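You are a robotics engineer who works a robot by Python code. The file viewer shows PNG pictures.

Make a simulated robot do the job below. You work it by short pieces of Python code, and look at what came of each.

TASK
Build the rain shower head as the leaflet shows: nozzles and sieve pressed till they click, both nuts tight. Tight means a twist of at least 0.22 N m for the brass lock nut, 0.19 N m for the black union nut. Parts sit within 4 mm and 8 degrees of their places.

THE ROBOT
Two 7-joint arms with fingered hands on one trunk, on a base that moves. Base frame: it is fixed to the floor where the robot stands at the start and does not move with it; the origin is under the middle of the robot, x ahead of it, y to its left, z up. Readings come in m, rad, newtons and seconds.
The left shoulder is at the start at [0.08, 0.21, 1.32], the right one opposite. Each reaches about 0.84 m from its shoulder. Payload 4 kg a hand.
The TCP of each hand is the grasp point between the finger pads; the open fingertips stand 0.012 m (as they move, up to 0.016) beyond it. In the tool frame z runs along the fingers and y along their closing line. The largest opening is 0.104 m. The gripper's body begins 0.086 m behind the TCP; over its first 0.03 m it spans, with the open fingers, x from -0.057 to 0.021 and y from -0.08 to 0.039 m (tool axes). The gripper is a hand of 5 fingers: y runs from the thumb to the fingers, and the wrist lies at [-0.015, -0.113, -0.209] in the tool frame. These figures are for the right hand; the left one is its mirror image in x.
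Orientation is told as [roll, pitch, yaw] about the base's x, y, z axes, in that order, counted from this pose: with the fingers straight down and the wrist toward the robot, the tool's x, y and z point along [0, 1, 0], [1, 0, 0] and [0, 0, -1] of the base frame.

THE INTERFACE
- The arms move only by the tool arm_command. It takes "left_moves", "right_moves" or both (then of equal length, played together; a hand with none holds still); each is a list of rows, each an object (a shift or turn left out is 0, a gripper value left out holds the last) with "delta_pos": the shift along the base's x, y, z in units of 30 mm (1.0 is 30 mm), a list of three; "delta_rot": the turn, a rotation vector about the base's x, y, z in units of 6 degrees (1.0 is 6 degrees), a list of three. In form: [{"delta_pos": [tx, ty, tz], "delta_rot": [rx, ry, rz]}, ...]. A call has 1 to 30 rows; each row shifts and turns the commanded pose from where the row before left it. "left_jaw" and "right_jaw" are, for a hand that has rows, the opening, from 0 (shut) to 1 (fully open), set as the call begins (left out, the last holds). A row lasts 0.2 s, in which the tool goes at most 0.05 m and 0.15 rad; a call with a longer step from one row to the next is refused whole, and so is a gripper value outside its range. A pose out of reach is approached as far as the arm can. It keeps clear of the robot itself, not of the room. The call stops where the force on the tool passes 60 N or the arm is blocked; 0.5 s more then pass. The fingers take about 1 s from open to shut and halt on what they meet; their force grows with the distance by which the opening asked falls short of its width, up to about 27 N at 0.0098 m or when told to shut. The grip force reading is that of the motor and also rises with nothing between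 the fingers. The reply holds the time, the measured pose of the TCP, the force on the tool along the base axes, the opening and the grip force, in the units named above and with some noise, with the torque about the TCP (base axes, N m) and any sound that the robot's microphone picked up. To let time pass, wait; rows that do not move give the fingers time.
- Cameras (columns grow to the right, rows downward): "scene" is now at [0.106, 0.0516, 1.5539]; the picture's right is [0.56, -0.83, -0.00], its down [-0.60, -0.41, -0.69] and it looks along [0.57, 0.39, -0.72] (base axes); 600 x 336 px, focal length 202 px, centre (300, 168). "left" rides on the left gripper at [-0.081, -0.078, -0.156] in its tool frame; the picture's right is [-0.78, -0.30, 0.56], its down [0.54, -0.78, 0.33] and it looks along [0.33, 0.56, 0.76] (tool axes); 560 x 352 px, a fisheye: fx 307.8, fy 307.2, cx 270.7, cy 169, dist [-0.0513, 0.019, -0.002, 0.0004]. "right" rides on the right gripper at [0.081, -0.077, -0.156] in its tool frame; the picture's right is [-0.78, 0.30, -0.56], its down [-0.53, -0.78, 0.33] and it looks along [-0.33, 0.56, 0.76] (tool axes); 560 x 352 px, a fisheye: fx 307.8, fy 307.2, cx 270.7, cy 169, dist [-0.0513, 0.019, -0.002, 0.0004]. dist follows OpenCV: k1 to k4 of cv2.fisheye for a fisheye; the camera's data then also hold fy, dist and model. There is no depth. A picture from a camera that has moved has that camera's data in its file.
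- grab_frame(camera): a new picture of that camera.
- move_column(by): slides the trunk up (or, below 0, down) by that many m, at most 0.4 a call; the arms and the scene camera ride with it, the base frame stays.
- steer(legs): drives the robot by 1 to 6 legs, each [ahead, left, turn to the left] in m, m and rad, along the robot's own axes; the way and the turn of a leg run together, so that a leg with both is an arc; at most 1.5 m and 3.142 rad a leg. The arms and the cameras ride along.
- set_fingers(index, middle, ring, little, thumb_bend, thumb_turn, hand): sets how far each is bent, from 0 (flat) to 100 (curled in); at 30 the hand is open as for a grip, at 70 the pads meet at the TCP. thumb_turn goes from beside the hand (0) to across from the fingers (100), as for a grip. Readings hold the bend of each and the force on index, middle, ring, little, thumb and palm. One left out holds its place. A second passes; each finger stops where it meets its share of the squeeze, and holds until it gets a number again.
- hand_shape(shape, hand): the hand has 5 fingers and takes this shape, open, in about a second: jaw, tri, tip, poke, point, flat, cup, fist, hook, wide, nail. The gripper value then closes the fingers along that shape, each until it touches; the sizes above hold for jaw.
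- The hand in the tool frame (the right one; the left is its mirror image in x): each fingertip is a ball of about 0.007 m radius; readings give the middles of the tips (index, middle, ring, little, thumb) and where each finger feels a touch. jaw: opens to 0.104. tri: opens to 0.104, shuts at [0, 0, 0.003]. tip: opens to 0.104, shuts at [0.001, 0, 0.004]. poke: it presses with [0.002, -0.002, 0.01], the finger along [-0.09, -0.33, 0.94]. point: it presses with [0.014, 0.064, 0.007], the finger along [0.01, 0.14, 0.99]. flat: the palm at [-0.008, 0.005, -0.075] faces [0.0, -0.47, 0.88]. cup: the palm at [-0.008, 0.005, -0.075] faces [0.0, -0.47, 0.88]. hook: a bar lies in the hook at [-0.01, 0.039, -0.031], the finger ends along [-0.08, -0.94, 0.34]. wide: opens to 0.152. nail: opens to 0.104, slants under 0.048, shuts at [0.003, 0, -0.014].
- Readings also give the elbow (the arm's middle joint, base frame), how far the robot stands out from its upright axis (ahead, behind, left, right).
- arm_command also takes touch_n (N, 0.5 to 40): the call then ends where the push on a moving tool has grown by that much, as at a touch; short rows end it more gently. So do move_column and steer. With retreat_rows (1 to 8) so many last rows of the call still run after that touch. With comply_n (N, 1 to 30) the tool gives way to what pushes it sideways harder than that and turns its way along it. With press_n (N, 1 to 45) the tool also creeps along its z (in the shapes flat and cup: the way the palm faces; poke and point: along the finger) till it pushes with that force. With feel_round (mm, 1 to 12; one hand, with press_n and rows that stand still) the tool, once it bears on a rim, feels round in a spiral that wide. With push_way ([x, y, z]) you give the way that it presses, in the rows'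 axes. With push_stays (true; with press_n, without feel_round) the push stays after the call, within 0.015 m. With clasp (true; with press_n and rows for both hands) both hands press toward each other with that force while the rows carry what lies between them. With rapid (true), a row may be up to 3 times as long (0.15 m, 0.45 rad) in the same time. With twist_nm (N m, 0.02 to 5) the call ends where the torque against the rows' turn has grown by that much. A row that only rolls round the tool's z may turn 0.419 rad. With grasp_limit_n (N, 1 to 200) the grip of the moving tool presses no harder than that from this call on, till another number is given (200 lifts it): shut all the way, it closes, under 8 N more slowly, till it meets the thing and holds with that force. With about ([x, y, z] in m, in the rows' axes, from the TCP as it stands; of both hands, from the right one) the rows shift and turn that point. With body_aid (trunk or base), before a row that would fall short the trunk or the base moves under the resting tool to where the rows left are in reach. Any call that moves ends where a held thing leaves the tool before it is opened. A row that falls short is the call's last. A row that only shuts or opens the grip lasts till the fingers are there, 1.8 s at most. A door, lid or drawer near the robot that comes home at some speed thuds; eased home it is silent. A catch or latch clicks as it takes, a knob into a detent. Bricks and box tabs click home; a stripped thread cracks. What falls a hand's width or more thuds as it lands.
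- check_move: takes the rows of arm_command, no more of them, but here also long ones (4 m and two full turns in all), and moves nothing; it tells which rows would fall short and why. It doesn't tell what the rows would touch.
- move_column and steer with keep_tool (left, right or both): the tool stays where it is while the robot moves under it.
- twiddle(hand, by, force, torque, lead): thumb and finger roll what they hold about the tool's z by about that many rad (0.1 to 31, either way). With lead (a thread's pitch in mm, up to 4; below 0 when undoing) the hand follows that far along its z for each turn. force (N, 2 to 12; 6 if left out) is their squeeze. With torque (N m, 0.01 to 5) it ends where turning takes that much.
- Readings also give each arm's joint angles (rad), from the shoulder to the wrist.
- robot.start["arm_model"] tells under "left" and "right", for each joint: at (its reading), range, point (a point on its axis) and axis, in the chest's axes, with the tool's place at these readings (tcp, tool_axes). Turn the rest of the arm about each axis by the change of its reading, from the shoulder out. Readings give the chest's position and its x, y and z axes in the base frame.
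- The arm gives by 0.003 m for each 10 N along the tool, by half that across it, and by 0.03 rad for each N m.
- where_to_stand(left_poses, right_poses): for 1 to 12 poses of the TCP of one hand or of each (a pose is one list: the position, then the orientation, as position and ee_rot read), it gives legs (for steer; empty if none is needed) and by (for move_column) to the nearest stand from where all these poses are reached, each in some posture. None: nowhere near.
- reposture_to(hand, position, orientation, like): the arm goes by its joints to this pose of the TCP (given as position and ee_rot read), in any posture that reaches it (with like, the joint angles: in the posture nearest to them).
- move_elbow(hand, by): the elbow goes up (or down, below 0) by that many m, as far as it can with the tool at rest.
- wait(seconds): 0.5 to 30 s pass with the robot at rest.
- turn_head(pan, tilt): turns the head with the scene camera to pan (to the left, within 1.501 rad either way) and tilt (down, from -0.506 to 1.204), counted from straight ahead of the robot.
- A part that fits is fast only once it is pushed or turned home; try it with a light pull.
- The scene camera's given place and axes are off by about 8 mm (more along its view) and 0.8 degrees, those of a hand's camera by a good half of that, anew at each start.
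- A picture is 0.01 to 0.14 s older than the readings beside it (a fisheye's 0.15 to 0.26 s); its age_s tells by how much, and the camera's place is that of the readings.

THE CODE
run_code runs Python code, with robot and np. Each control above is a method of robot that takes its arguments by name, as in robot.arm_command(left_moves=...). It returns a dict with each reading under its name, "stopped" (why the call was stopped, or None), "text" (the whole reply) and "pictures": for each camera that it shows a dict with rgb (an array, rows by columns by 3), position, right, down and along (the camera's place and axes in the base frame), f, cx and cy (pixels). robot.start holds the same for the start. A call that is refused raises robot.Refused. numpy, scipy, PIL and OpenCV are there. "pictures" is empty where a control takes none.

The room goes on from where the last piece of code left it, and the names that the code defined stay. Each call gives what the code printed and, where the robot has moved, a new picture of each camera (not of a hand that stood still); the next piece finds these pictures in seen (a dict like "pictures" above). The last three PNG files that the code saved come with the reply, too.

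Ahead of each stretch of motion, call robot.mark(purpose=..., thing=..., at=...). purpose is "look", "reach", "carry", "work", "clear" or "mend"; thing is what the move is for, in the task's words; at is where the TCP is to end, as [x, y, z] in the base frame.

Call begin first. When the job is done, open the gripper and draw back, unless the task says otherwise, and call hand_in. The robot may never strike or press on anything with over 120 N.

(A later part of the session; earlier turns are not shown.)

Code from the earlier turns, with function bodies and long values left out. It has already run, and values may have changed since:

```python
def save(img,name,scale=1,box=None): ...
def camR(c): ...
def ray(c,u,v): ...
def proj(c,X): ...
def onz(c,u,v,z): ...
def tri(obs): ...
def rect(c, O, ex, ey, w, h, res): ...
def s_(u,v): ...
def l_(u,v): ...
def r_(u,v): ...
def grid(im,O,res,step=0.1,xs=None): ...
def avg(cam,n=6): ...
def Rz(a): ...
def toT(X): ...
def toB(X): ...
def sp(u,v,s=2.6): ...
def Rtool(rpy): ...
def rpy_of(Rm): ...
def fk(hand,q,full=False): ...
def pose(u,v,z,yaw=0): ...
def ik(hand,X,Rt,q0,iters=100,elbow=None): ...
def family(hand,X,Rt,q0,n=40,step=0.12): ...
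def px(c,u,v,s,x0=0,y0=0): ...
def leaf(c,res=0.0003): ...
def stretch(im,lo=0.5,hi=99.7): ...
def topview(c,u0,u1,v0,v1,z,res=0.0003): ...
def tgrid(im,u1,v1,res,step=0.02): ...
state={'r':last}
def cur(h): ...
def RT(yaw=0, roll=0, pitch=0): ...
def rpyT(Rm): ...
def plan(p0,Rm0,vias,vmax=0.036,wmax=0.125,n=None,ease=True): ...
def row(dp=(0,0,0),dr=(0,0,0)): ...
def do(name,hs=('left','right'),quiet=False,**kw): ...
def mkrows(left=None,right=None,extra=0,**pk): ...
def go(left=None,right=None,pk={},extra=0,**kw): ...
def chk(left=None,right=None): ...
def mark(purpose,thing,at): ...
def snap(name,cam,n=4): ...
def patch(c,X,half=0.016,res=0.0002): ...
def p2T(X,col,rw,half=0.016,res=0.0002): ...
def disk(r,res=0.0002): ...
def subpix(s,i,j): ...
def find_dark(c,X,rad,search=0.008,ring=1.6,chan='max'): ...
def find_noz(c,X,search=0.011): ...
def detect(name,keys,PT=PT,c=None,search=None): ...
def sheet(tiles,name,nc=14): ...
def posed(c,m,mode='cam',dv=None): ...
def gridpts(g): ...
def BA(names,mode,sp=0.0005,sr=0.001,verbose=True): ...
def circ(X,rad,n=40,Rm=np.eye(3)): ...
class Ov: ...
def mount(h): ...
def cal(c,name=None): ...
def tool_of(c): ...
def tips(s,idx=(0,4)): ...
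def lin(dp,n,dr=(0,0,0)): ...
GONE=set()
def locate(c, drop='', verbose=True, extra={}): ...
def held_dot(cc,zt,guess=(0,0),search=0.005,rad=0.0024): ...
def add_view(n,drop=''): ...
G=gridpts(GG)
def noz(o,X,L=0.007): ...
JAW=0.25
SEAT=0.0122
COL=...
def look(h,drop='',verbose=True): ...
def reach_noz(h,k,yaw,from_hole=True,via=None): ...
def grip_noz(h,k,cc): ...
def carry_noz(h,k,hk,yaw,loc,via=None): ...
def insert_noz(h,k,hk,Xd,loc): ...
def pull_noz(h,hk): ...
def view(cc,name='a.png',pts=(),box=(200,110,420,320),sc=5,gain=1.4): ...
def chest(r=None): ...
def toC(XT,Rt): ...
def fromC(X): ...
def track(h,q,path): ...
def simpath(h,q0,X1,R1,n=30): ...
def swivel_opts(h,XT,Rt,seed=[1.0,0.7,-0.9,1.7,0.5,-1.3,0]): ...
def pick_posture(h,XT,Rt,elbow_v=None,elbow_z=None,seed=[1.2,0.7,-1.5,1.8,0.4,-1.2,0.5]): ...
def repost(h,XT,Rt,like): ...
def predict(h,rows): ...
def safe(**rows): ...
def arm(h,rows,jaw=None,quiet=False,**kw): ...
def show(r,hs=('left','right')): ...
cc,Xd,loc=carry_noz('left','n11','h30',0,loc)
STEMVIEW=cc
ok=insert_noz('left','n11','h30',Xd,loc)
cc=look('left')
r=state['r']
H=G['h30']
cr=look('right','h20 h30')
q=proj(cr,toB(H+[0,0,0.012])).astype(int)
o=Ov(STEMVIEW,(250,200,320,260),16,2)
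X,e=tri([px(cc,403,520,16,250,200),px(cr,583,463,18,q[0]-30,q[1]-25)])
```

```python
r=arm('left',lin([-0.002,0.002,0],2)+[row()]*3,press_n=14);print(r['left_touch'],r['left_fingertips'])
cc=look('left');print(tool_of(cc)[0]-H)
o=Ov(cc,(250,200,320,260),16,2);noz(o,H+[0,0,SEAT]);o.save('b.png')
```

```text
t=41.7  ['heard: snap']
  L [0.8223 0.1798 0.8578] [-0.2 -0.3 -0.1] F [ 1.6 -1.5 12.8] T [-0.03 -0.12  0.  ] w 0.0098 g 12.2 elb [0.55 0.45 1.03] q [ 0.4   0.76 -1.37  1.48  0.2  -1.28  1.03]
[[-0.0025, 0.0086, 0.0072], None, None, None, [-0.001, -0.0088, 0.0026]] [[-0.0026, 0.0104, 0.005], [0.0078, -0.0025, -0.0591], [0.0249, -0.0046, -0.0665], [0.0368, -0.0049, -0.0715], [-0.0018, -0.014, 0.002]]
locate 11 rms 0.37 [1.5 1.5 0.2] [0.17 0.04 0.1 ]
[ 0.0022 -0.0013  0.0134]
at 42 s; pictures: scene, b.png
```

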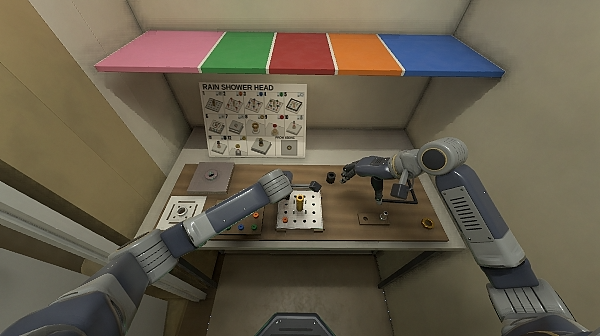

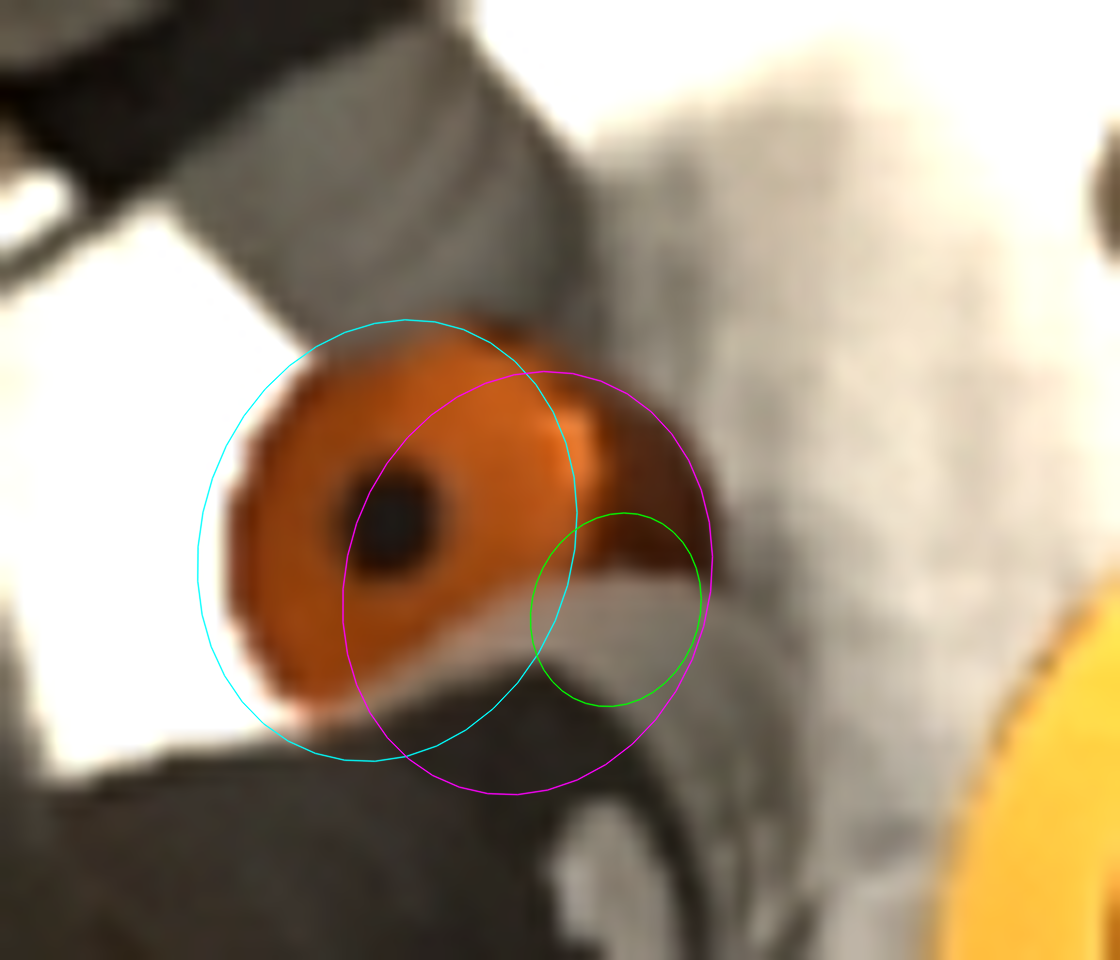

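```python
pull_noz('left','h30')
r=do('hand_shape',shape='tip',hand='right',hs=['right'])
def both(lv,rv,pre=0,post=2,vmax=0.036,**kw):
    rows=mkrows(lv,rv,post,vmax=vmax)
    rows={k:[row()]*pre+v for k,v in rows.items()}
    safe(**rows); return do('arm_command',hs=[k[:-6] for k in rows],**rows,**kw)
pl=cur('left')[0]; pr=cur('right')[0]; N=G['n13']
LWAIT=np.array([0.76,0.49,0.93])
lv=[(pl+[0,0,0.016],None),(pl+[-0.003,0.04,0.04],None),(LWAIT,RT(-15))]
rv=[([0.755,0.06,0.972],RT(45)),([0.745,0.215,0.955],RT(35)),([N[0],N[1]-0.012,0.905],RT(30)),([N[0],N[1],0.8675],RT(30))]
rows=mkrows(lv,rv)
print(robot.check_move(**rows)['text'])
for h in ('left','right'):
    Q,E,m=predict(h,rows[h+'_moves']); print(h,m,Q[-1],E.min(0),E.max(0))
```

```text
t=42.6  
  L [0.821  0.1804 0.8593] [-0.3  0.1  0.5] F [ 2.8 -1.7 -0.7] T [ 0.02 -0.06  0.  ] w 0.0089 g 11.9 elb [0.55 0.45 1.03] q [ 0.39  0.76 -1.36  1.49  0.2  -1.3   1.03]
pull 0.0085 [2.49, 0.3, -0.61] rose 0.0014999999999999458
t=43.5  
  R [ 0.7618 -0.0414  0.9793] [ 0.   0.  49.8] F [-0.5  0.3 -0.7] T [ 0.02  0.02 -0.02] w 0.1035 g 0.1 elb [ 0.47 -0.26  1.05] q [ 1.02  0.85 -1.16  1.8   1.13 -1.43 -0.38]
every row is in reach
left fingertips at the last pose, as now bent (base frame): [[0.51, 0.758, 0.926], [0.495, 0.763, 0.99], [0.49, 0.78, 0.997], [0.487, 0.791, 1.002], [0.485, 0.753, 0.929]]
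right fingertips at the last pose, as now bent (base frame): [[0.6, 0.601, 0.865], [0.571, 0.546, 0.914], [0.582, 0.534, 0.921], [0.59, 0.526, 0.925], [0.531, 0.506, 0.866]]
left 0.3779728610381068 [ 1.4895  0.9002 -1.4186  1.7434  1.0115 -1.1534 -0.1493] [0.3661 0.4463 1.0317] [0.5523 0.5834 1.062 ]
right 0.5800156090390247 [-0.04    0.7892 -1.2652  1.4105  0.2846 -1.2079  0.8214] [ 0.4679 -0.267   1.0335] [ 0.5873 -0.0811  1.0488]
at 44 s; pictures: scene
```

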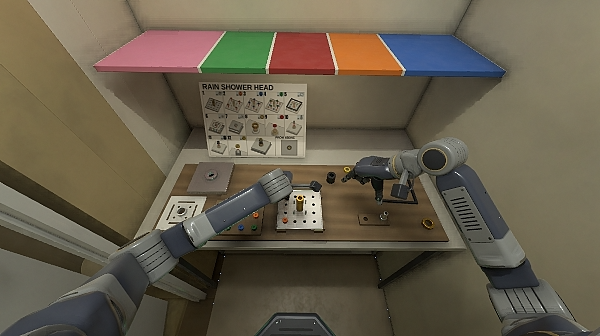

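```python
mark('clear','orange nozzle',LWAIT)
r=arm('left',[row()],jaw=JAW,quiet=True)
mark('reach','orange nozzle',N+[0,0,0.0015])
r=both(lv,rv,right_jaw=JAW)
cc=look('right');print(G['n13']-tool_of(cc)[0]);print(r['right_fingertips'])
o=Ov(cc,(180,140,360,310),7,1.6);o.tips();o.line(circ(G['n13'],0.0085));o.save('a.png')
cl=look('left'); save(cl['rgb'],'b.png',5,(330,0,560,200))
```

```text
t=48.8  
  L [0.7589 0.4902 0.9299] [  0.2  -0.1 -15.3] F [-0.4  1.1 -0.4] T [ 0.02 -0.01 -0.03] w 0.0268 g 0.1 elb [0.37 0.58 1.06] q [ 1.48  0.89 -1.42  1.75  1.   -1.16 -0.15]
  R [0.7439 0.28   0.8691] [-0.1  0.2 30.1] F [-0.3  0.3 -0.1] T [ 0.   -0.02 -0.01] w 0.0279 g 0.0 elb [ 0.58 -0.08  1.03] q [-0.04  0.79 -1.26  1.41  0.3  -1.21  0.81]
locate 11 rms 0.10 [-1.7  1.2  1. ] [-0.19 -0.13  0.02]
[ 0.0001 -0.0009 -0.0167]
[[-0.0006, 0.0186, 0.0034], [-0.0082, -0.004, -0.0474], [-0.0249, -0.0072, -0.0547], [-0.0355, -0.0078, -0.0628], [0.0001, -0.0206, 0.0031]]
locate 9 rms 0.07 [ 1.3  0.5 -0.4] [-0.   -0.06  0.01]
at 49 s; pictures: scene, right, left, a.png, b.png
```

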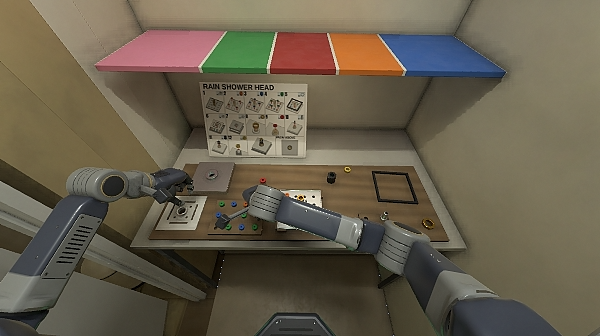

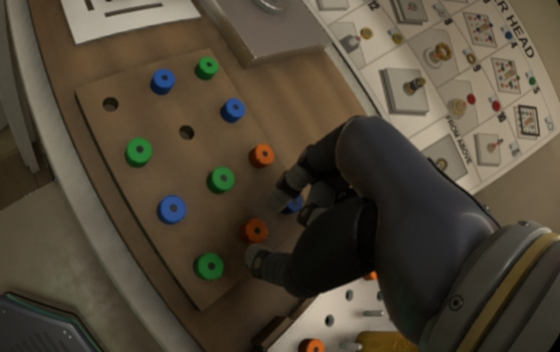

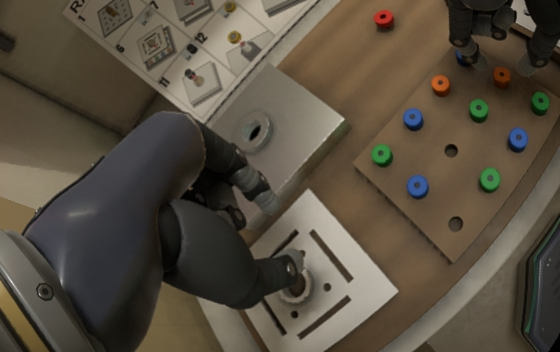

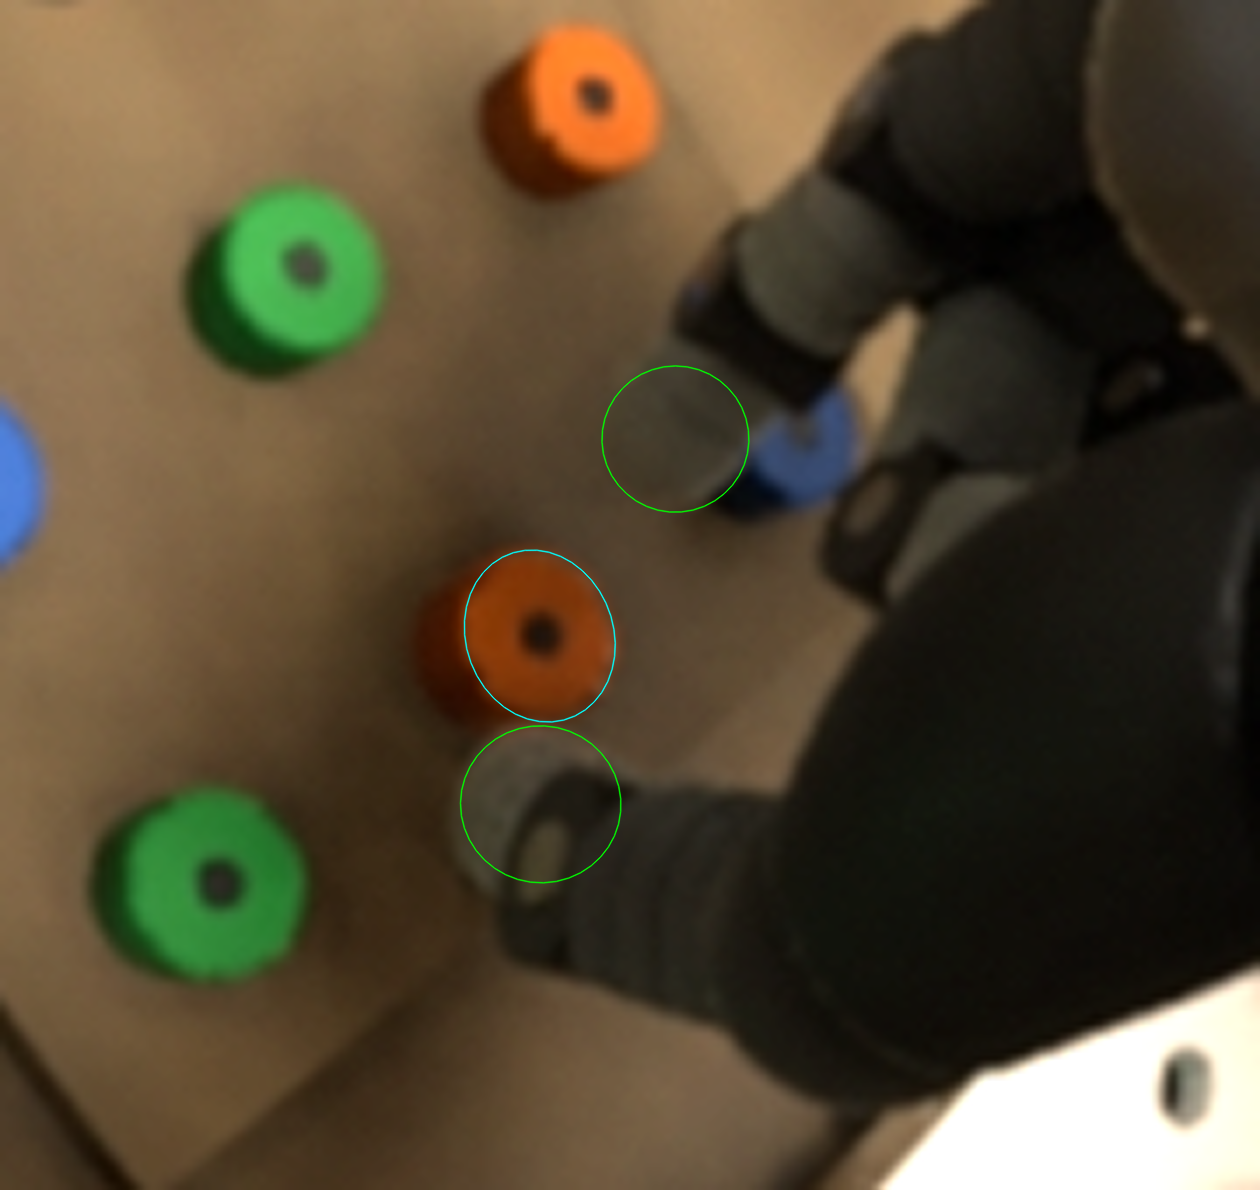

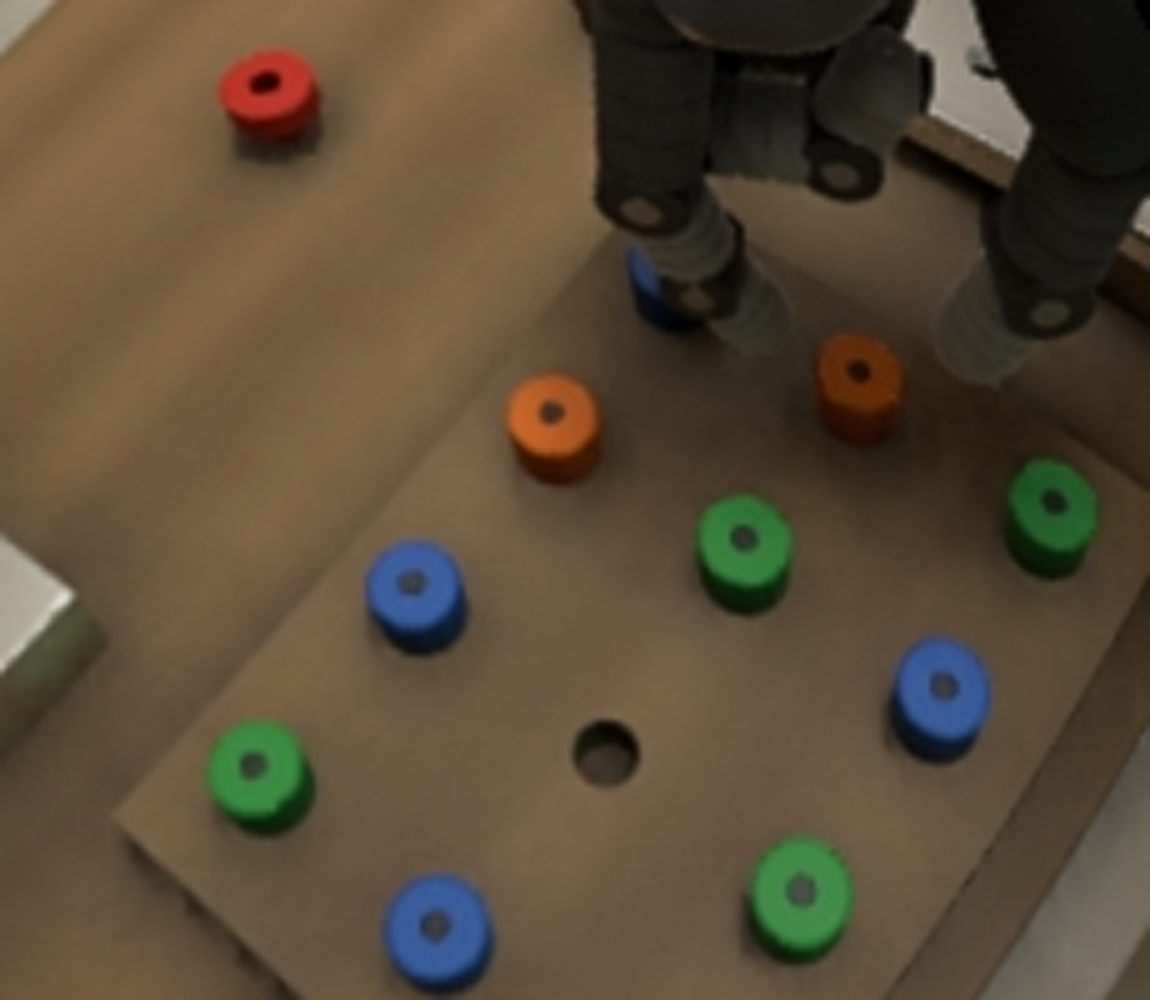

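```python
def grip_noz(h,k,cc):
    X,Rt=tool_of(cc); N=G[k]; d=N+[0,0,0.0013]-X
    assert np.hypot(d[0],d[1])<0.005
    r=arm(h,[row([d[0],d[1],d[2]*.3])]+lin([0,0,d[2]*.7],2),touch_n=4,quiet=True)
    assert r['stopped'] is None, r['stopped']
    r=arm(h,[row()],jaw=0.0,grasp_limit_n=12); print(r[h+'_touch']); GONE.add(k)
    cc=look(h); X,Rt=tool_of(cc); zt=X[2]-N[2]; Xd,loc,sc=held_dot(cc,zt); print('in hand',loc,sc)
    assert 0.0105<r[h+'_grip_width']<0.0155
    return loc
def carry_noz(h,k,hk,yaw,loc,via=None):
    p,Rm=cur(h); Hh=G[hk]; mark('carry',COL[k]+' nozzle',Hh+[0,0,SEAT+loc[2]])
    e=Hh+[0,0,SEAT+0.015]-RT(yaw)@(loc*[1,1,1]); dirn=(e-p)*[1,1,0]; dirn/=np.linalg.norm(dirn)
    vi=[(p+[0,0,0.018],None)]
    vi+=via if via is not None else [(np.r_[(p+dirn*0.025)[:2],0.893],None),(np.r_[(e-dirn*0.025)[:2],0.894],RT(yaw))]
    vi+=[(e+[0,0,0.012],RT(yaw)),(e,RT(yaw))]
    r=arm(h,plan(p,Rm,vi,vmax=0.032)+[row(),row()]); print(r[h+'_touch'])
    cc=look(h,hk); Xd,l2,sc=held_dot(cc,loc[2],loc[:2],0.004); print('in hand',l2,sc,'to hole',Hh-Xd)
    return cc,Xd,l2
def insert_noz(h,k,hk,Xd,loc):
    Hh=G[hk]; d=Hh+[0,0,SEAT+0.0075]-Xd
    assert np.hypot(d[0],d[1])<0.004
    mark('work',COL[k]+' nozzle',Hh+[0,0,SEAT+loc[2]])
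    r=arm(h,[row([d[0],d[1],-0.001])]+lin([0,0,d[2]+0.001],2)+[row()],touch_n=5)
    if r['stopped']: return False
    cc=look(h,hk); X,Rt=tool_of(cc); d=(Hh-(X+Rt@loc))*[1,1,0]; print('residual',d)
    if np.linalg.norm(d)>0.0035: return False
    r=arm(h,[row(d)]+[row()]*4,press_n=14); print(r[h+'_touch'])
    if 'snap' not in r['text']: print('NO SNAP'); return False
    return pull_noz(h,hk)
loc=grip_noz('right','n13',cc)
cc,Xd,loc=carry_noz('right','n13','h03',0,loc,via=[([0.732,0.245,0.925],RT(25)),([0.718,0.16,0.948],RT(12)),([0.724,0.09,0.93],RT(0))]); view(cc,pts=[Xd])
```

```text
Traceback (most recent call last):
  File "code40", line 31, in <module>
    loc=grip_noz('right','n13',cc)
  File "code40", line 6, in grip_noz
    assert r['stopped'] is None, r['stopped']
           ^^^^^^^^^^^^^^^^^^^^
AssertionError: stopped in row 3 (right hand): the force on the tool changed by as much as was asked; the commanded pose now lies on the row's line, as far along as the tool got
at 50 s; pictures: scene, right
```

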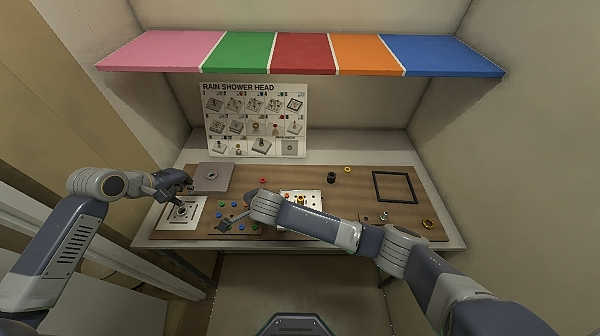

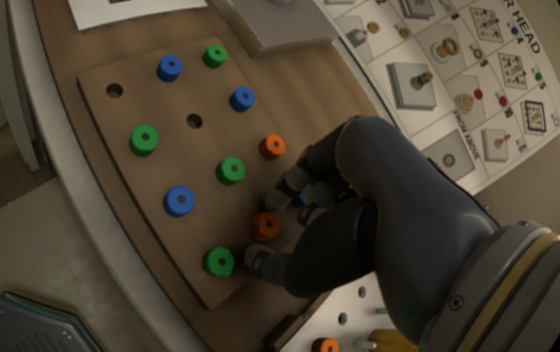

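```python
r=state['r'];show(r,['right']);print(r['right_finger forces'],r.get('right_touch'))
cc=look('right');print(tool_of(cc)[0]-G['n13'])
cl=look('left'); save(cl['rgb'],'b.png',10,(440,20,560,130))
```

```text
t=50.3 STOP: stopped in row 3 (right hand): the force on the tool changed by as much as was asked; the commanded pose now lies on the row's line, as far along as the tool got 
  R [0.7428 0.2802 0.8552] [-0.1  0.1 30.1] F [ 0.3 -0.7  2.8] T [ 0.05 -0.03 -0.01] w 0.0251 g 0.1 elb [ 0.57 -0.08  1.03] q [-0.03  0.76 -1.27  1.39  0.27 -1.17  0.81]
[2.5, 0.0, 0.0, 0.0, 0.0, 0.0] [[0.0024, 0.0199, 0.012], None, None, None, None]
locate 11 rms 0.10 [-2.1 -0.3  0.5] [-0.24 -0.16  0.02]
[-0.0016 -0.0004  0.0023]
locate 9 rms 0.06 [ 1.5 -0.2 -0.6] [ 0.01 -0.05 -0.02]
at 50 s; pictures: b.png
```

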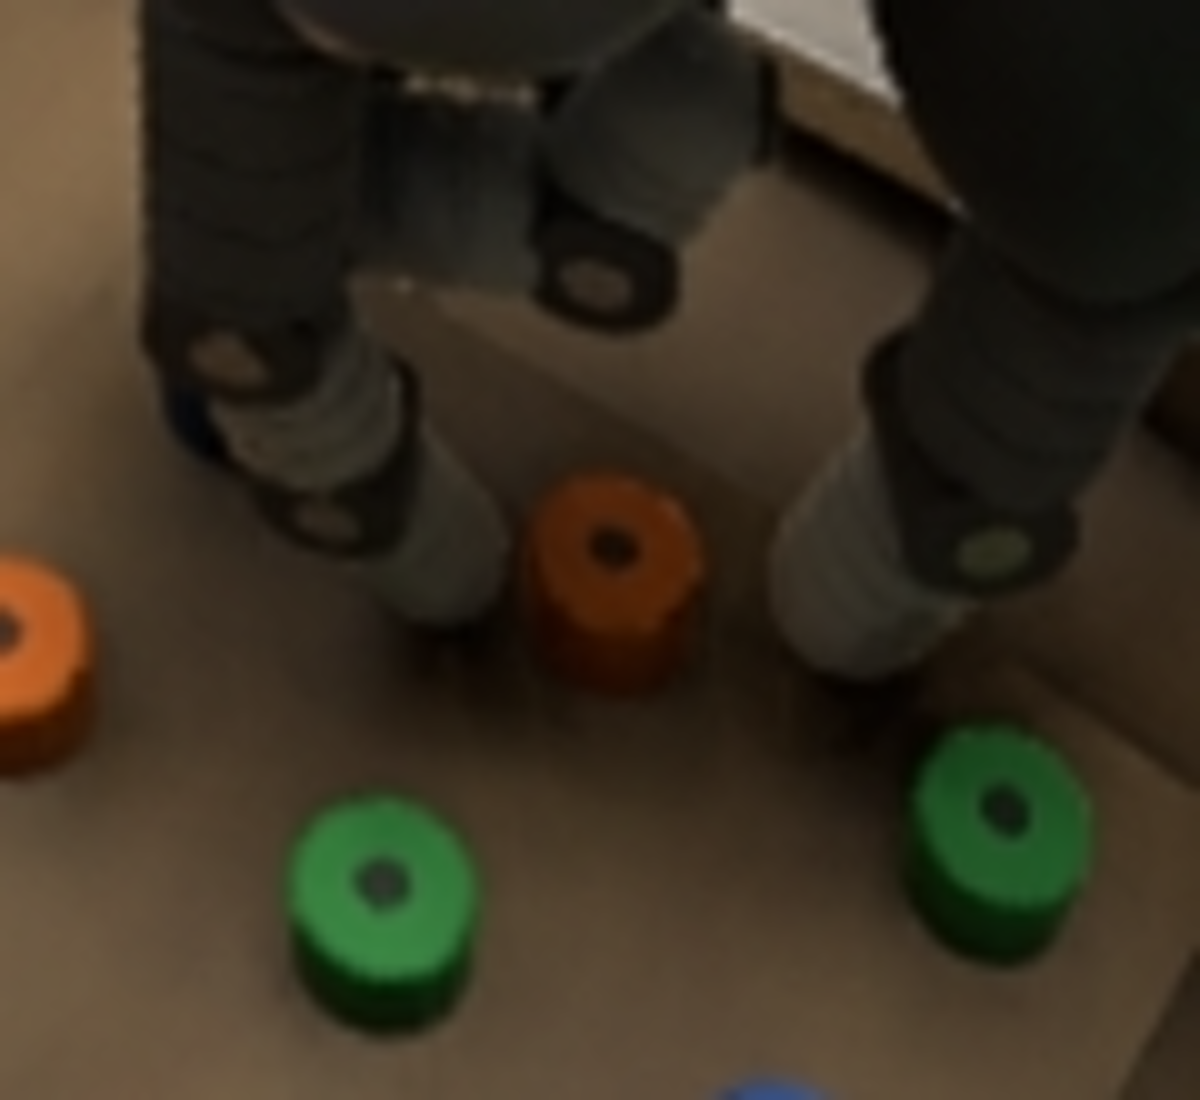

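```python
def pinch_noz(h,k):
    N=G[k]
    r=arm(h,[row()],jaw=0.0,grasp_limit_n=12); print(r[h+'_touch']); GONE.add(k)
    cc=look(h); X,Rt=tool_of(cc); zt=X[2]-N[2]; Xd,loc,sc=held_dot(cc,zt); print('in hand',loc,sc)
    assert 0.0105<r[h+'_grip_width']<0.0155
    return loc
def grip_noz(h,k,cc):
    X,Rt=tool_of(cc); N=G[k]; d=N+[0,0,0.0022]-X
    assert np.hypot(d[0],d[1])<0.005
    r=arm(h,[row([d[0],d[1],d[2]*.3])]+lin([0,0,d[2]*.7],2),touch_n=4,quiet=True)
    assert r['stopped'] is None or r[h+'_position'][2]<0.857, r['stopped']
    return pinch_noz(h,k)
loc=pinch_noz('right','n13')
cc,Xd,loc=carry_noz('right','n13','h03',0,loc,via=[([0.732,0.245,0.925],RT(25)),([0.718,0.16,0.948],RT(12)),([0.724,0.09,0.93],RT(0))]); view(cc,pts=[Xd])
```

```text
t=51.4  
  R [0.7431 0.2806 0.8551] [-0.1  0.1 30.2] F [2.1 1.  2. ] T [ 0.04 -0.06  0.01] w 0.013 g 11.7 elb [ 0.57 -0.08  1.03] q [-0.03  0.76 -1.27  1.39  0.27 -1.17  0.81]
[[0.001, 0.0092, 0.0062], None, None, None, [-0.0005, -0.0086, 0.0018]]
locate 10 rms 0.06 [-1.8 -0.5  1.4] [-0.12 -0.21 -0.07]
in hand [-0.0005 -0.0004  0.0032] 28.668570685697524
t=54.1  
  R [0.7243 0.083  0.8727] [ 0.2 -0.1 -0.1] F [-0.3  0.3 -0.2] T [-0.02 -0.01 -0.02] w 0.0123 g 12.0 elb [ 0.45 -0.17  0.98] q [ 0.72  0.46 -1.53  1.87 -0.03 -1.46  0.91]
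[[0.0012, 0.0082, 0.0042], None, None, None, [0.0014, -0.009, 0.003]]
locate 11 rms 0.25 [1.4 0.  1. ] [-0.05  0.02  0.02]
in hand [ 0.0001 -0.0002  0.0032] 40.49614286363598 to hole [ 0.0014  0.0022 -0.0259]
at 54 s; pictures: scene, right, a.png
```

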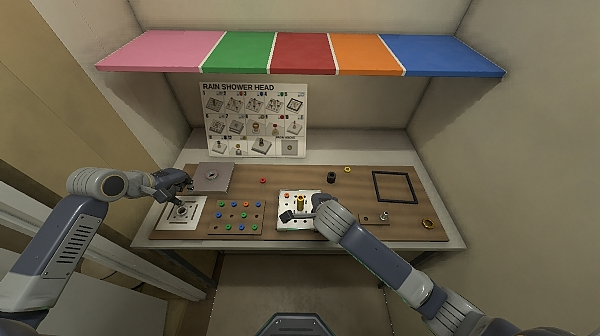

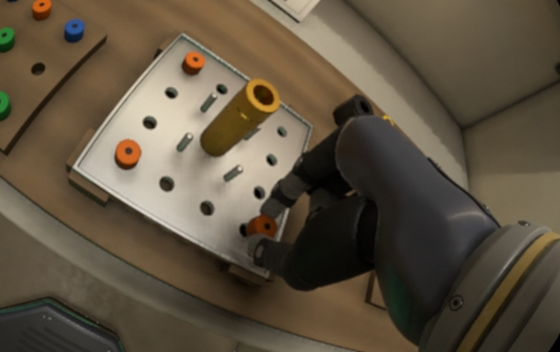

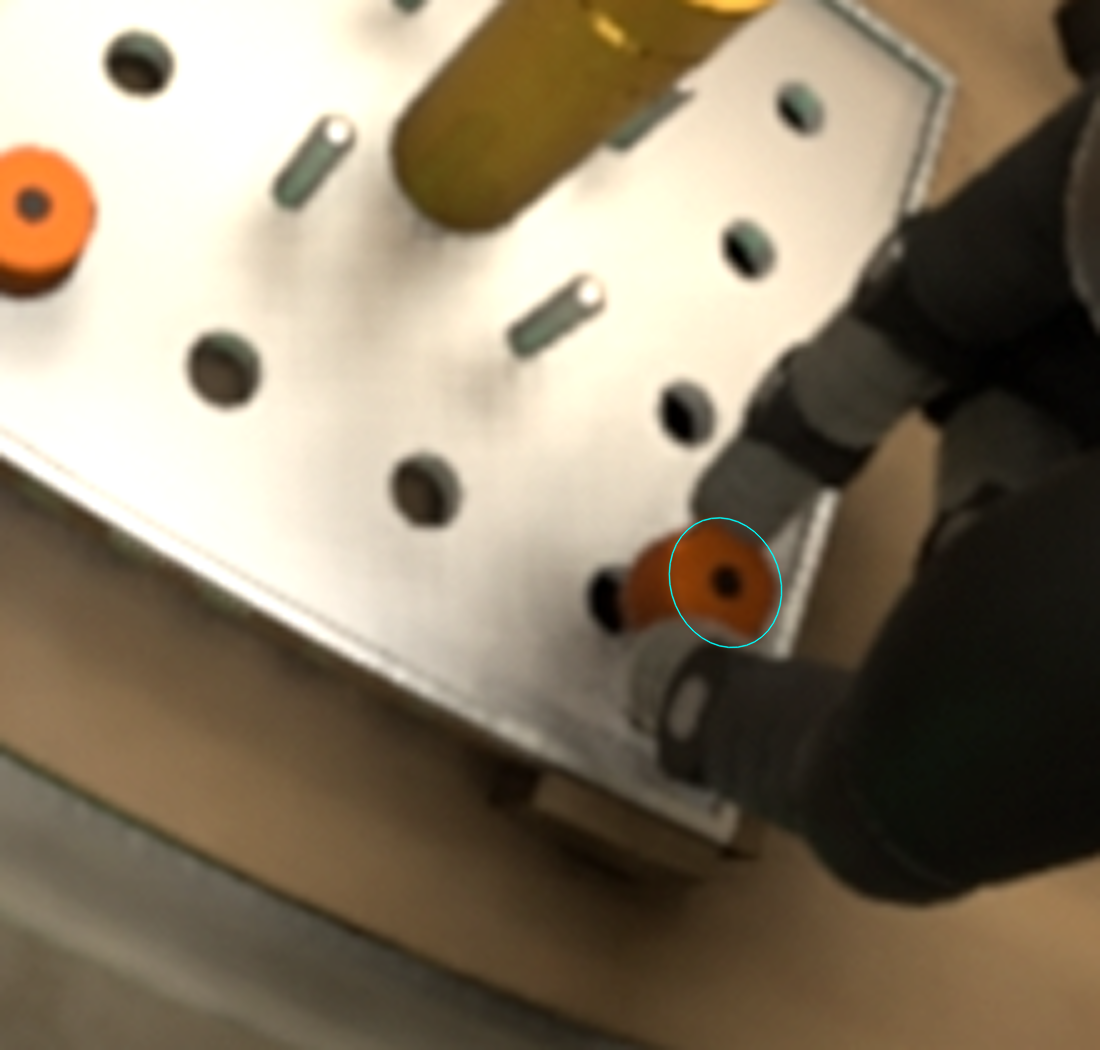

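```python
def zoom(cc,X,name='a.png',gain=1.8):
    q=proj(cc,toB(X)).astype(int); o=Ov(cc,(q[0]-32,q[1]-28,q[0]+32,q[1]+28),10,gain); noz(o,X); o.save(name)
zoom(cc,Xd,'b.png')
ok=insert_noz('right','n13','h03',Xd,loc); print(ok)
cc=look('right'); zoom(cc,G['h03']+[0,0,SEAT])
```

```text
t=55.2  
  R [0.7272 0.0866 0.8667] [ 0.3 -0.1 -0.1] F [ 1.6 -1.   0. ] T [-0.02 -0.   -0.01] w 0.0116 g 12.2 elb [ 0.45 -0.17  0.98] q [ 0.71  0.46 -1.53  1.85 -0.04 -1.44  0.92]
locate 11 rms 0.33 [ 0.2 -0.9  1.5] [-0.19  0.13 -0.08]
residual [-0.0003 -0.0005 -0.    ]
t=56.5  ['heard: snap']
  R [0.7283 0.0851 0.8582] [ 0.3 -0.5 -0.1] F [ 2.5 -0.5 10.8] T [ 0.04 -0.09  0.02] w 0.0117 g 11.6 elb [ 0.45 -0.17  0.98] q [ 0.74  0.43 -1.56  1.83 -0.07 -1.4   0.91]
[[0.0017, 0.0078, 0.0063], None, None, None, [0.0023, -0.0107, 0.0025]]
t=57.4  
  R [0.7268 0.0846 0.8589] [ 0.2 -0.1 -0.1] F [ 1.3  0.3 -2.5] T [ 0.04 -0.06  0.  ] w 0.0111 g 12.3 elb [ 0.45 -0.17  0.97] q [ 0.74  0.44 -1.55  1.84 -0.06 -1.42  0.91]
pull 0.007388888888888889 [1.63, 1.35, -1.5] rose 0.0007000000000000339
True
locate 12 rms 0.22 [ 1.2 -0.3  0.2] [-0.01  0.13  0.  ]
at 57 s; pictures: scene, right, b.png, a.png
```

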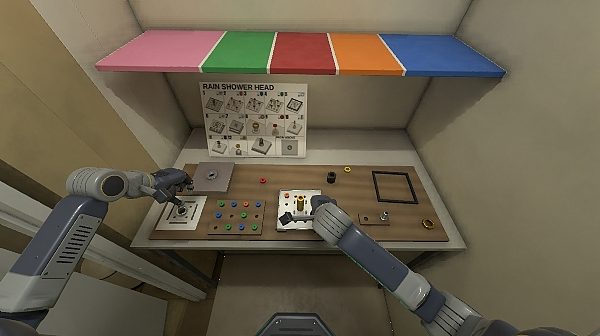

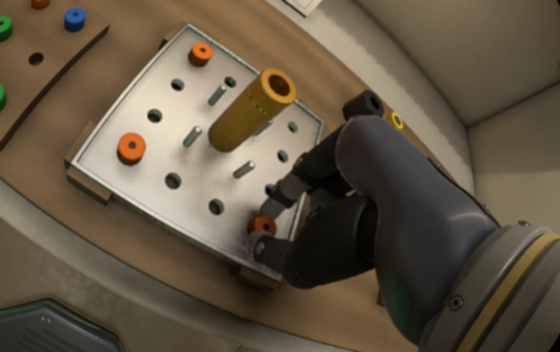

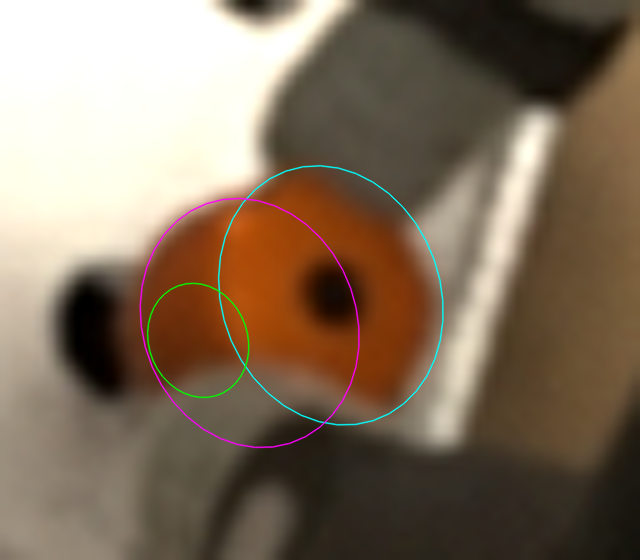

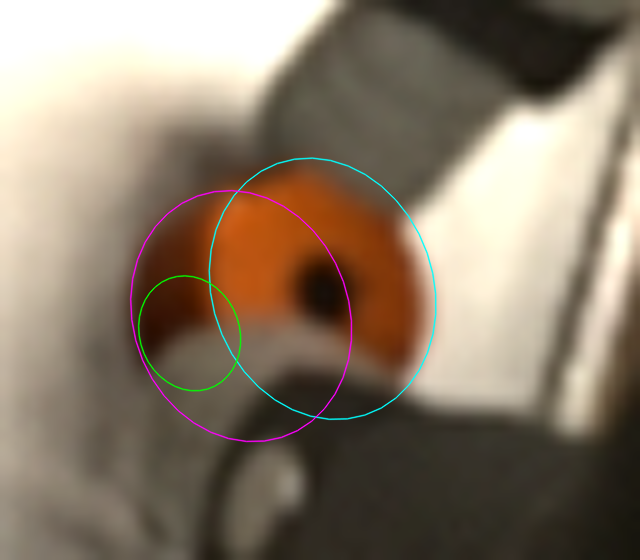

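```python
cc=reach_noz('right','n22',30,via=[([0.726,0.09,0.925],RT(0)),([0.73,0.16,0.948],RT(12)),([0.765,0.265,0.925],RT(26))])
loc=grip_noz('right','n22',cc)
cc,Xd,loc=carry_noz('right','n22','h33',10,loc,via=[([0.80,0.275,0.925],RT(28)),([0.828,0.17,0.95],RT(18)),([0.824,0.092,0.935],RT(10))]); zoom(cc,Xd)
```

```text
t=61.4  
  R [0.7831 0.3245 0.8683] [-0.1  0.  30. ] F [-0.4  0.2  0.2] T [-0.01  0.02  0.02] w 0.0269 g 0.0 elb [ 0.59 -0.03  1.06] q [-0.24  0.9  -1.14  1.13  0.35 -1.11  0.77]
locate 8 rms 0.08 [-2.   0.2  1.2] [-0.33 -0.12 -0.01]
tool [0.7811 0.3247 0.8695] to nozzle [ 0.0027 -0.0018 -0.0162]
t=64.0  
  R [0.7868 0.3218 0.8551] [ 0.  -0.2 29.9] F [ 0.3 -0.3  2.7] T [ 0.08 -0.02 -0.01] w 0.0097 g 11.5 elb [ 0.59 -0.03  1.05] q [-0.23  0.89 -1.16  1.1   0.35 -1.07  0.78]
[[0.0036, 0.0088, 0.0058], None, None, None, [0.0014, -0.0093, 0.0031]]
locate 7 rms 0.09 [-2.2  0.2  1. ] [-0.29 -0.18 -0.02]
in hand [ 0.0017 -0.0004  0.0028] 28.286971067622435
Traceback (most recent call last):
  File "code44", line 3, in <module>
    loc=grip_noz('right','n22',cc)
  File "code42", line 13, in grip_noz
    return pinch_noz(h,k)
  File "code42", line 6, in pinch_noz
    assert 0.0105<r[h+'_grip_width']<0.0155
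           ^^^^^^^^^^^^^^^^^^^^^^^^^^^^^^^^
AssertionError
at 64 s; pictures: scene, right
```

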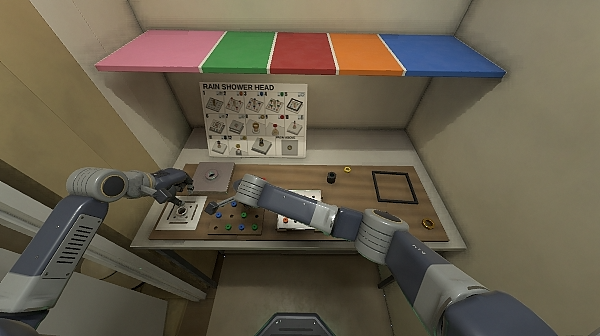

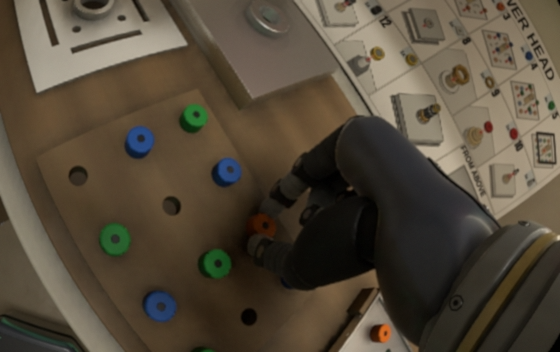

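```python
r=state['r'];print(r['right_fingertips'],r['right_finger forces'],r['right_bend'])
cc=look('right');X,Rt=tool_of(cc);Xd,loc,sc=held_dot(cc,X[2]-G['n22'][2]);print(loc,Xd-G['n22'])
zoom(cc,G['n22'],gain=2.5)
cl=look('left'); q=proj(cl,toB(G['n22'])).astype(int); o=Ov(cl,(q[0]-50,q[1]-40,q[0]+50,q[1]+40),10,2.2); noz(o,G['n22']); o.save('b.png')
```

```text
[[0.0011, 0.0127, 0.0053], [-0.0095, -0.0038, -0.0523], [-0.025, -0.0073, -0.0617], [-0.0367, -0.0078, -0.0671], [0.0, -0.0144, 0.003]] [15.6, 0.0, 0.0, 0.1, 11.6, 0.0] [65.0, 97.0, 99.0, 100.0, 65.0, 100.0]
locate 7 rms 0.09 [-2.2  0.2  1. ] [-0.28 -0.2  -0.03]
[ 0.0017 -0.0004  0.0028] [-0.0003  0.0003  0.    ]
locate 8 rms 0.06 [ 0.9  0.  -0.8] [-0.14 -0.33  0.01]
at 64 s; pictures: a.png, b.png
```

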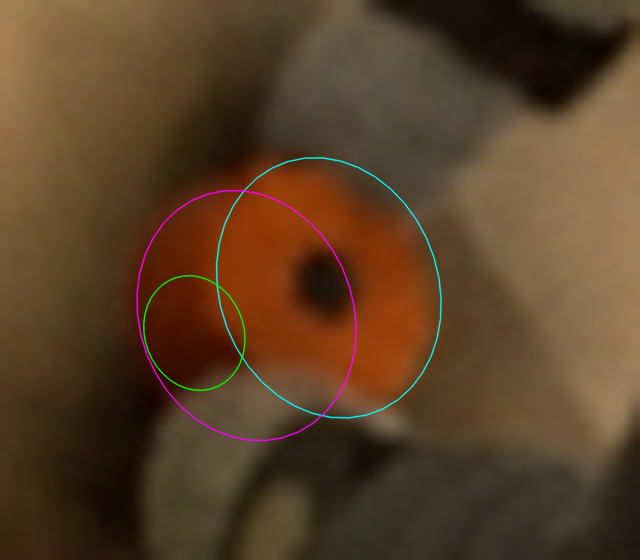

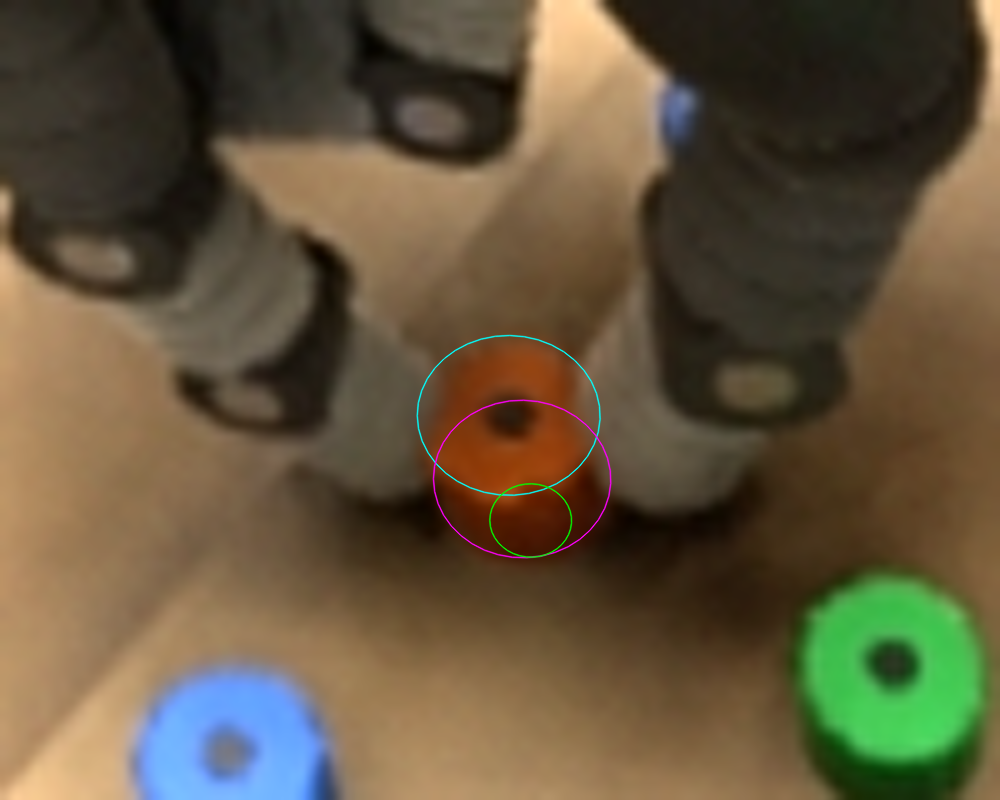

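```python
def sep(h):
    t=np.array(state['r'][h+'_fingertips']); return np.linalg.norm(t[0]-t[4])
def pinch_noz(h,k):
    N=G[k]
    r=arm(h,[row()],jaw=0.0,grasp_limit_n=12); print(r[h+'_touch']); GONE.add(k)
    cc=look(h); X,Rt=tool_of(cc); zt=X[2]-N[2]; Xd,loc,sc=held_dot(cc,zt); print('in hand',loc,sc,sep(h))
    assert 0.0235<sep(h)<0.030 and abs(loc[0])<0.003
    return loc
cc,Xd,loc=carry_noz('right','n22','h33',10,loc,via=[([0.80,0.275,0.925],RT(28)),([0.828,0.17,0.95],RT(18)),([0.824,0.092,0.935],RT(10))]); zoom(cc,Xd,'b.png')
print(sep('right'))
if sep('right')>0.023:
    ok=insert_noz('right','n22','h33',Xd,loc); print(ok)
    cc=look('right'); zoom(cc,G['h33']+[0,0,SEAT])
```

```text
t=67.0  
  R [0.8229 0.085  0.874 ] [-0.1  0.2  9.9] F [ 0.1  0.2 -0.5] T [0.02 0.04 0.01] w 0.0114 g 5.6 elb [ 0.52 -0.16  1.01] q [ 0.48  0.66 -1.21  1.55  0.25 -1.25  0.65]
[[0.0008, 0.0081, 0.004], None, None, None, [0.0013, -0.0085, 0.0034]]
locate 10 rms 0.34 [ 0.8 -0.7  0.1] [ 0.05 -0.02 -0.04]
in hand [ 0.0017 -0.0006  0.0028] 51.95671707397835 to hole [ 0.      0.0007 -0.0267]
0.027409669826541146
t=68.2  
  R [0.8234 0.0845 0.8675] [-0.1  0.2  9.9] F [ 0.7 -0.4 -0.1] T [ 0.04 -0.02  0.  ] w 0.0115 g 5.3 elb [ 0.52 -0.16  1.  ] q [ 0.48  0.65 -1.22  1.54  0.24 -1.23  0.65]
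locate 11 rms 0.46 [0.5 0.8 0.1] [ 0.06 -0.03 -0.02]
residual [-0.0001 -0.0003 -0.    ]
t=69.4  
  R [0.8239 0.0863 0.8583] [-0.1 -0.3  9.9] F [ 0.8 -0.8 11. ] T [ 0.04 -0.04 -0.01] w 0.0102 g 11.5 elb [ 0.51 -0.16  1.  ] q [ 0.48  0.63 -1.22  1.52  0.22 -1.2   0.64]
[[0.0013, 0.0089, 0.0064], None, None, None, [0.0012, -0.0088, 0.0031]]
NO SNAP
False
locate 10 rms 0.45 [ 0.5 -1.1 -0. ] [0.13 0.05 0.01]
at 69 s; pictures: scene, right, b.png, a.png
```

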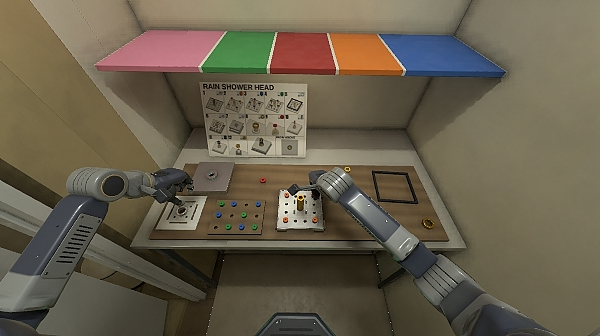

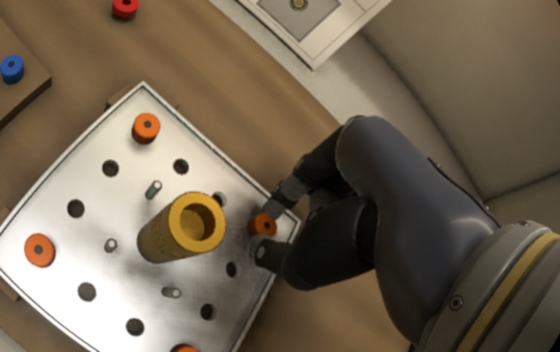

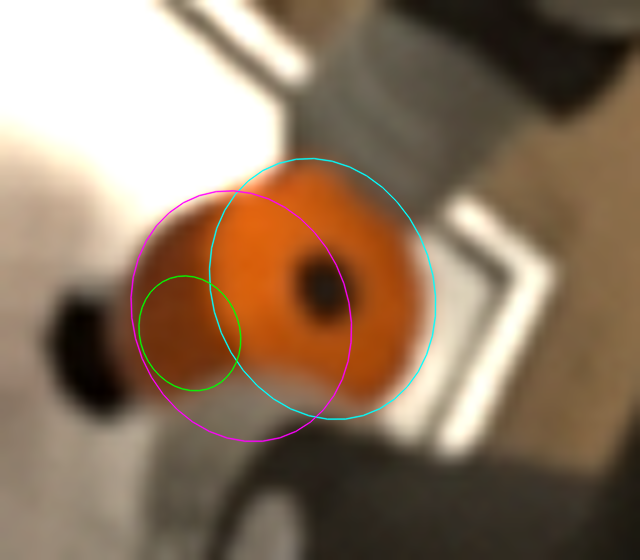

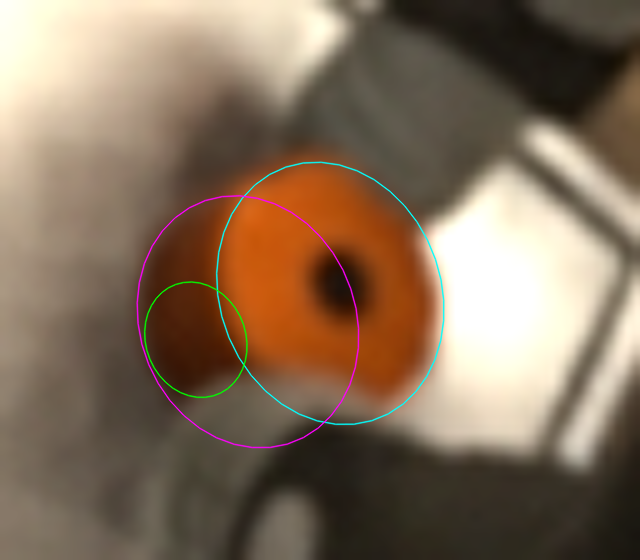

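```python
r=arm('right',[row()]*4,press_n=17); print(r['right_touch'],r['right_fingertips'],r['right_finger forces'])
if 'snap' in r['text']: pull_noz('right','h33')
cc=look('right'); zoom(cc,G['h33']+[0,0,SEAT])
```

```text
t=70.4  ['heard: snap']
  R [0.8243 0.0863 0.858 ] [ 0.  -0.8  9.9] F [-1.4 -1.1 19. ] T [ 0.06 -0.06 -0.02] w 0.0107 g 11.9 elb [ 0.51 -0.16  1.  ] q [ 0.48  0.63 -1.22  1.52  0.22 -1.19  0.64]
[[0.0021, 0.0099, 0.0069], None, None, None, [0.0007, -0.0111, 0.0048]] [[0.0018, 0.0112, 0.0039], [-0.0084, -0.0027, -0.0584], [-0.025, -0.0037, -0.0645], [-0.0368, -0.0046, -0.0692], [-0.0004, -0.0135, 0.003]] [20.3, 0.0, 0.1, 0.1, 18.7, 0.0]
t=71.5  
  R [0.8238 0.0846 0.8604] [-0.3  0.3  9.9] F [ 0.8 -0.4 -2.7] T [ 0.02 -0.04 -0.03] w 0.0083 g 12.5 elb [ 0.51 -0.16  1.  ] q [ 0.48  0.64 -1.22  1.52  0.22 -1.22  0.64]
pull 0.011944444444444445 [0.85, 1.2, -2.45] rose 0.0024000000000000687
locate 11 rms 0.38 [ 0.2  0.3 -1.2] [ 0.11 -0.01 -0.07]
at 72 s; pictures: scene, a.png
```

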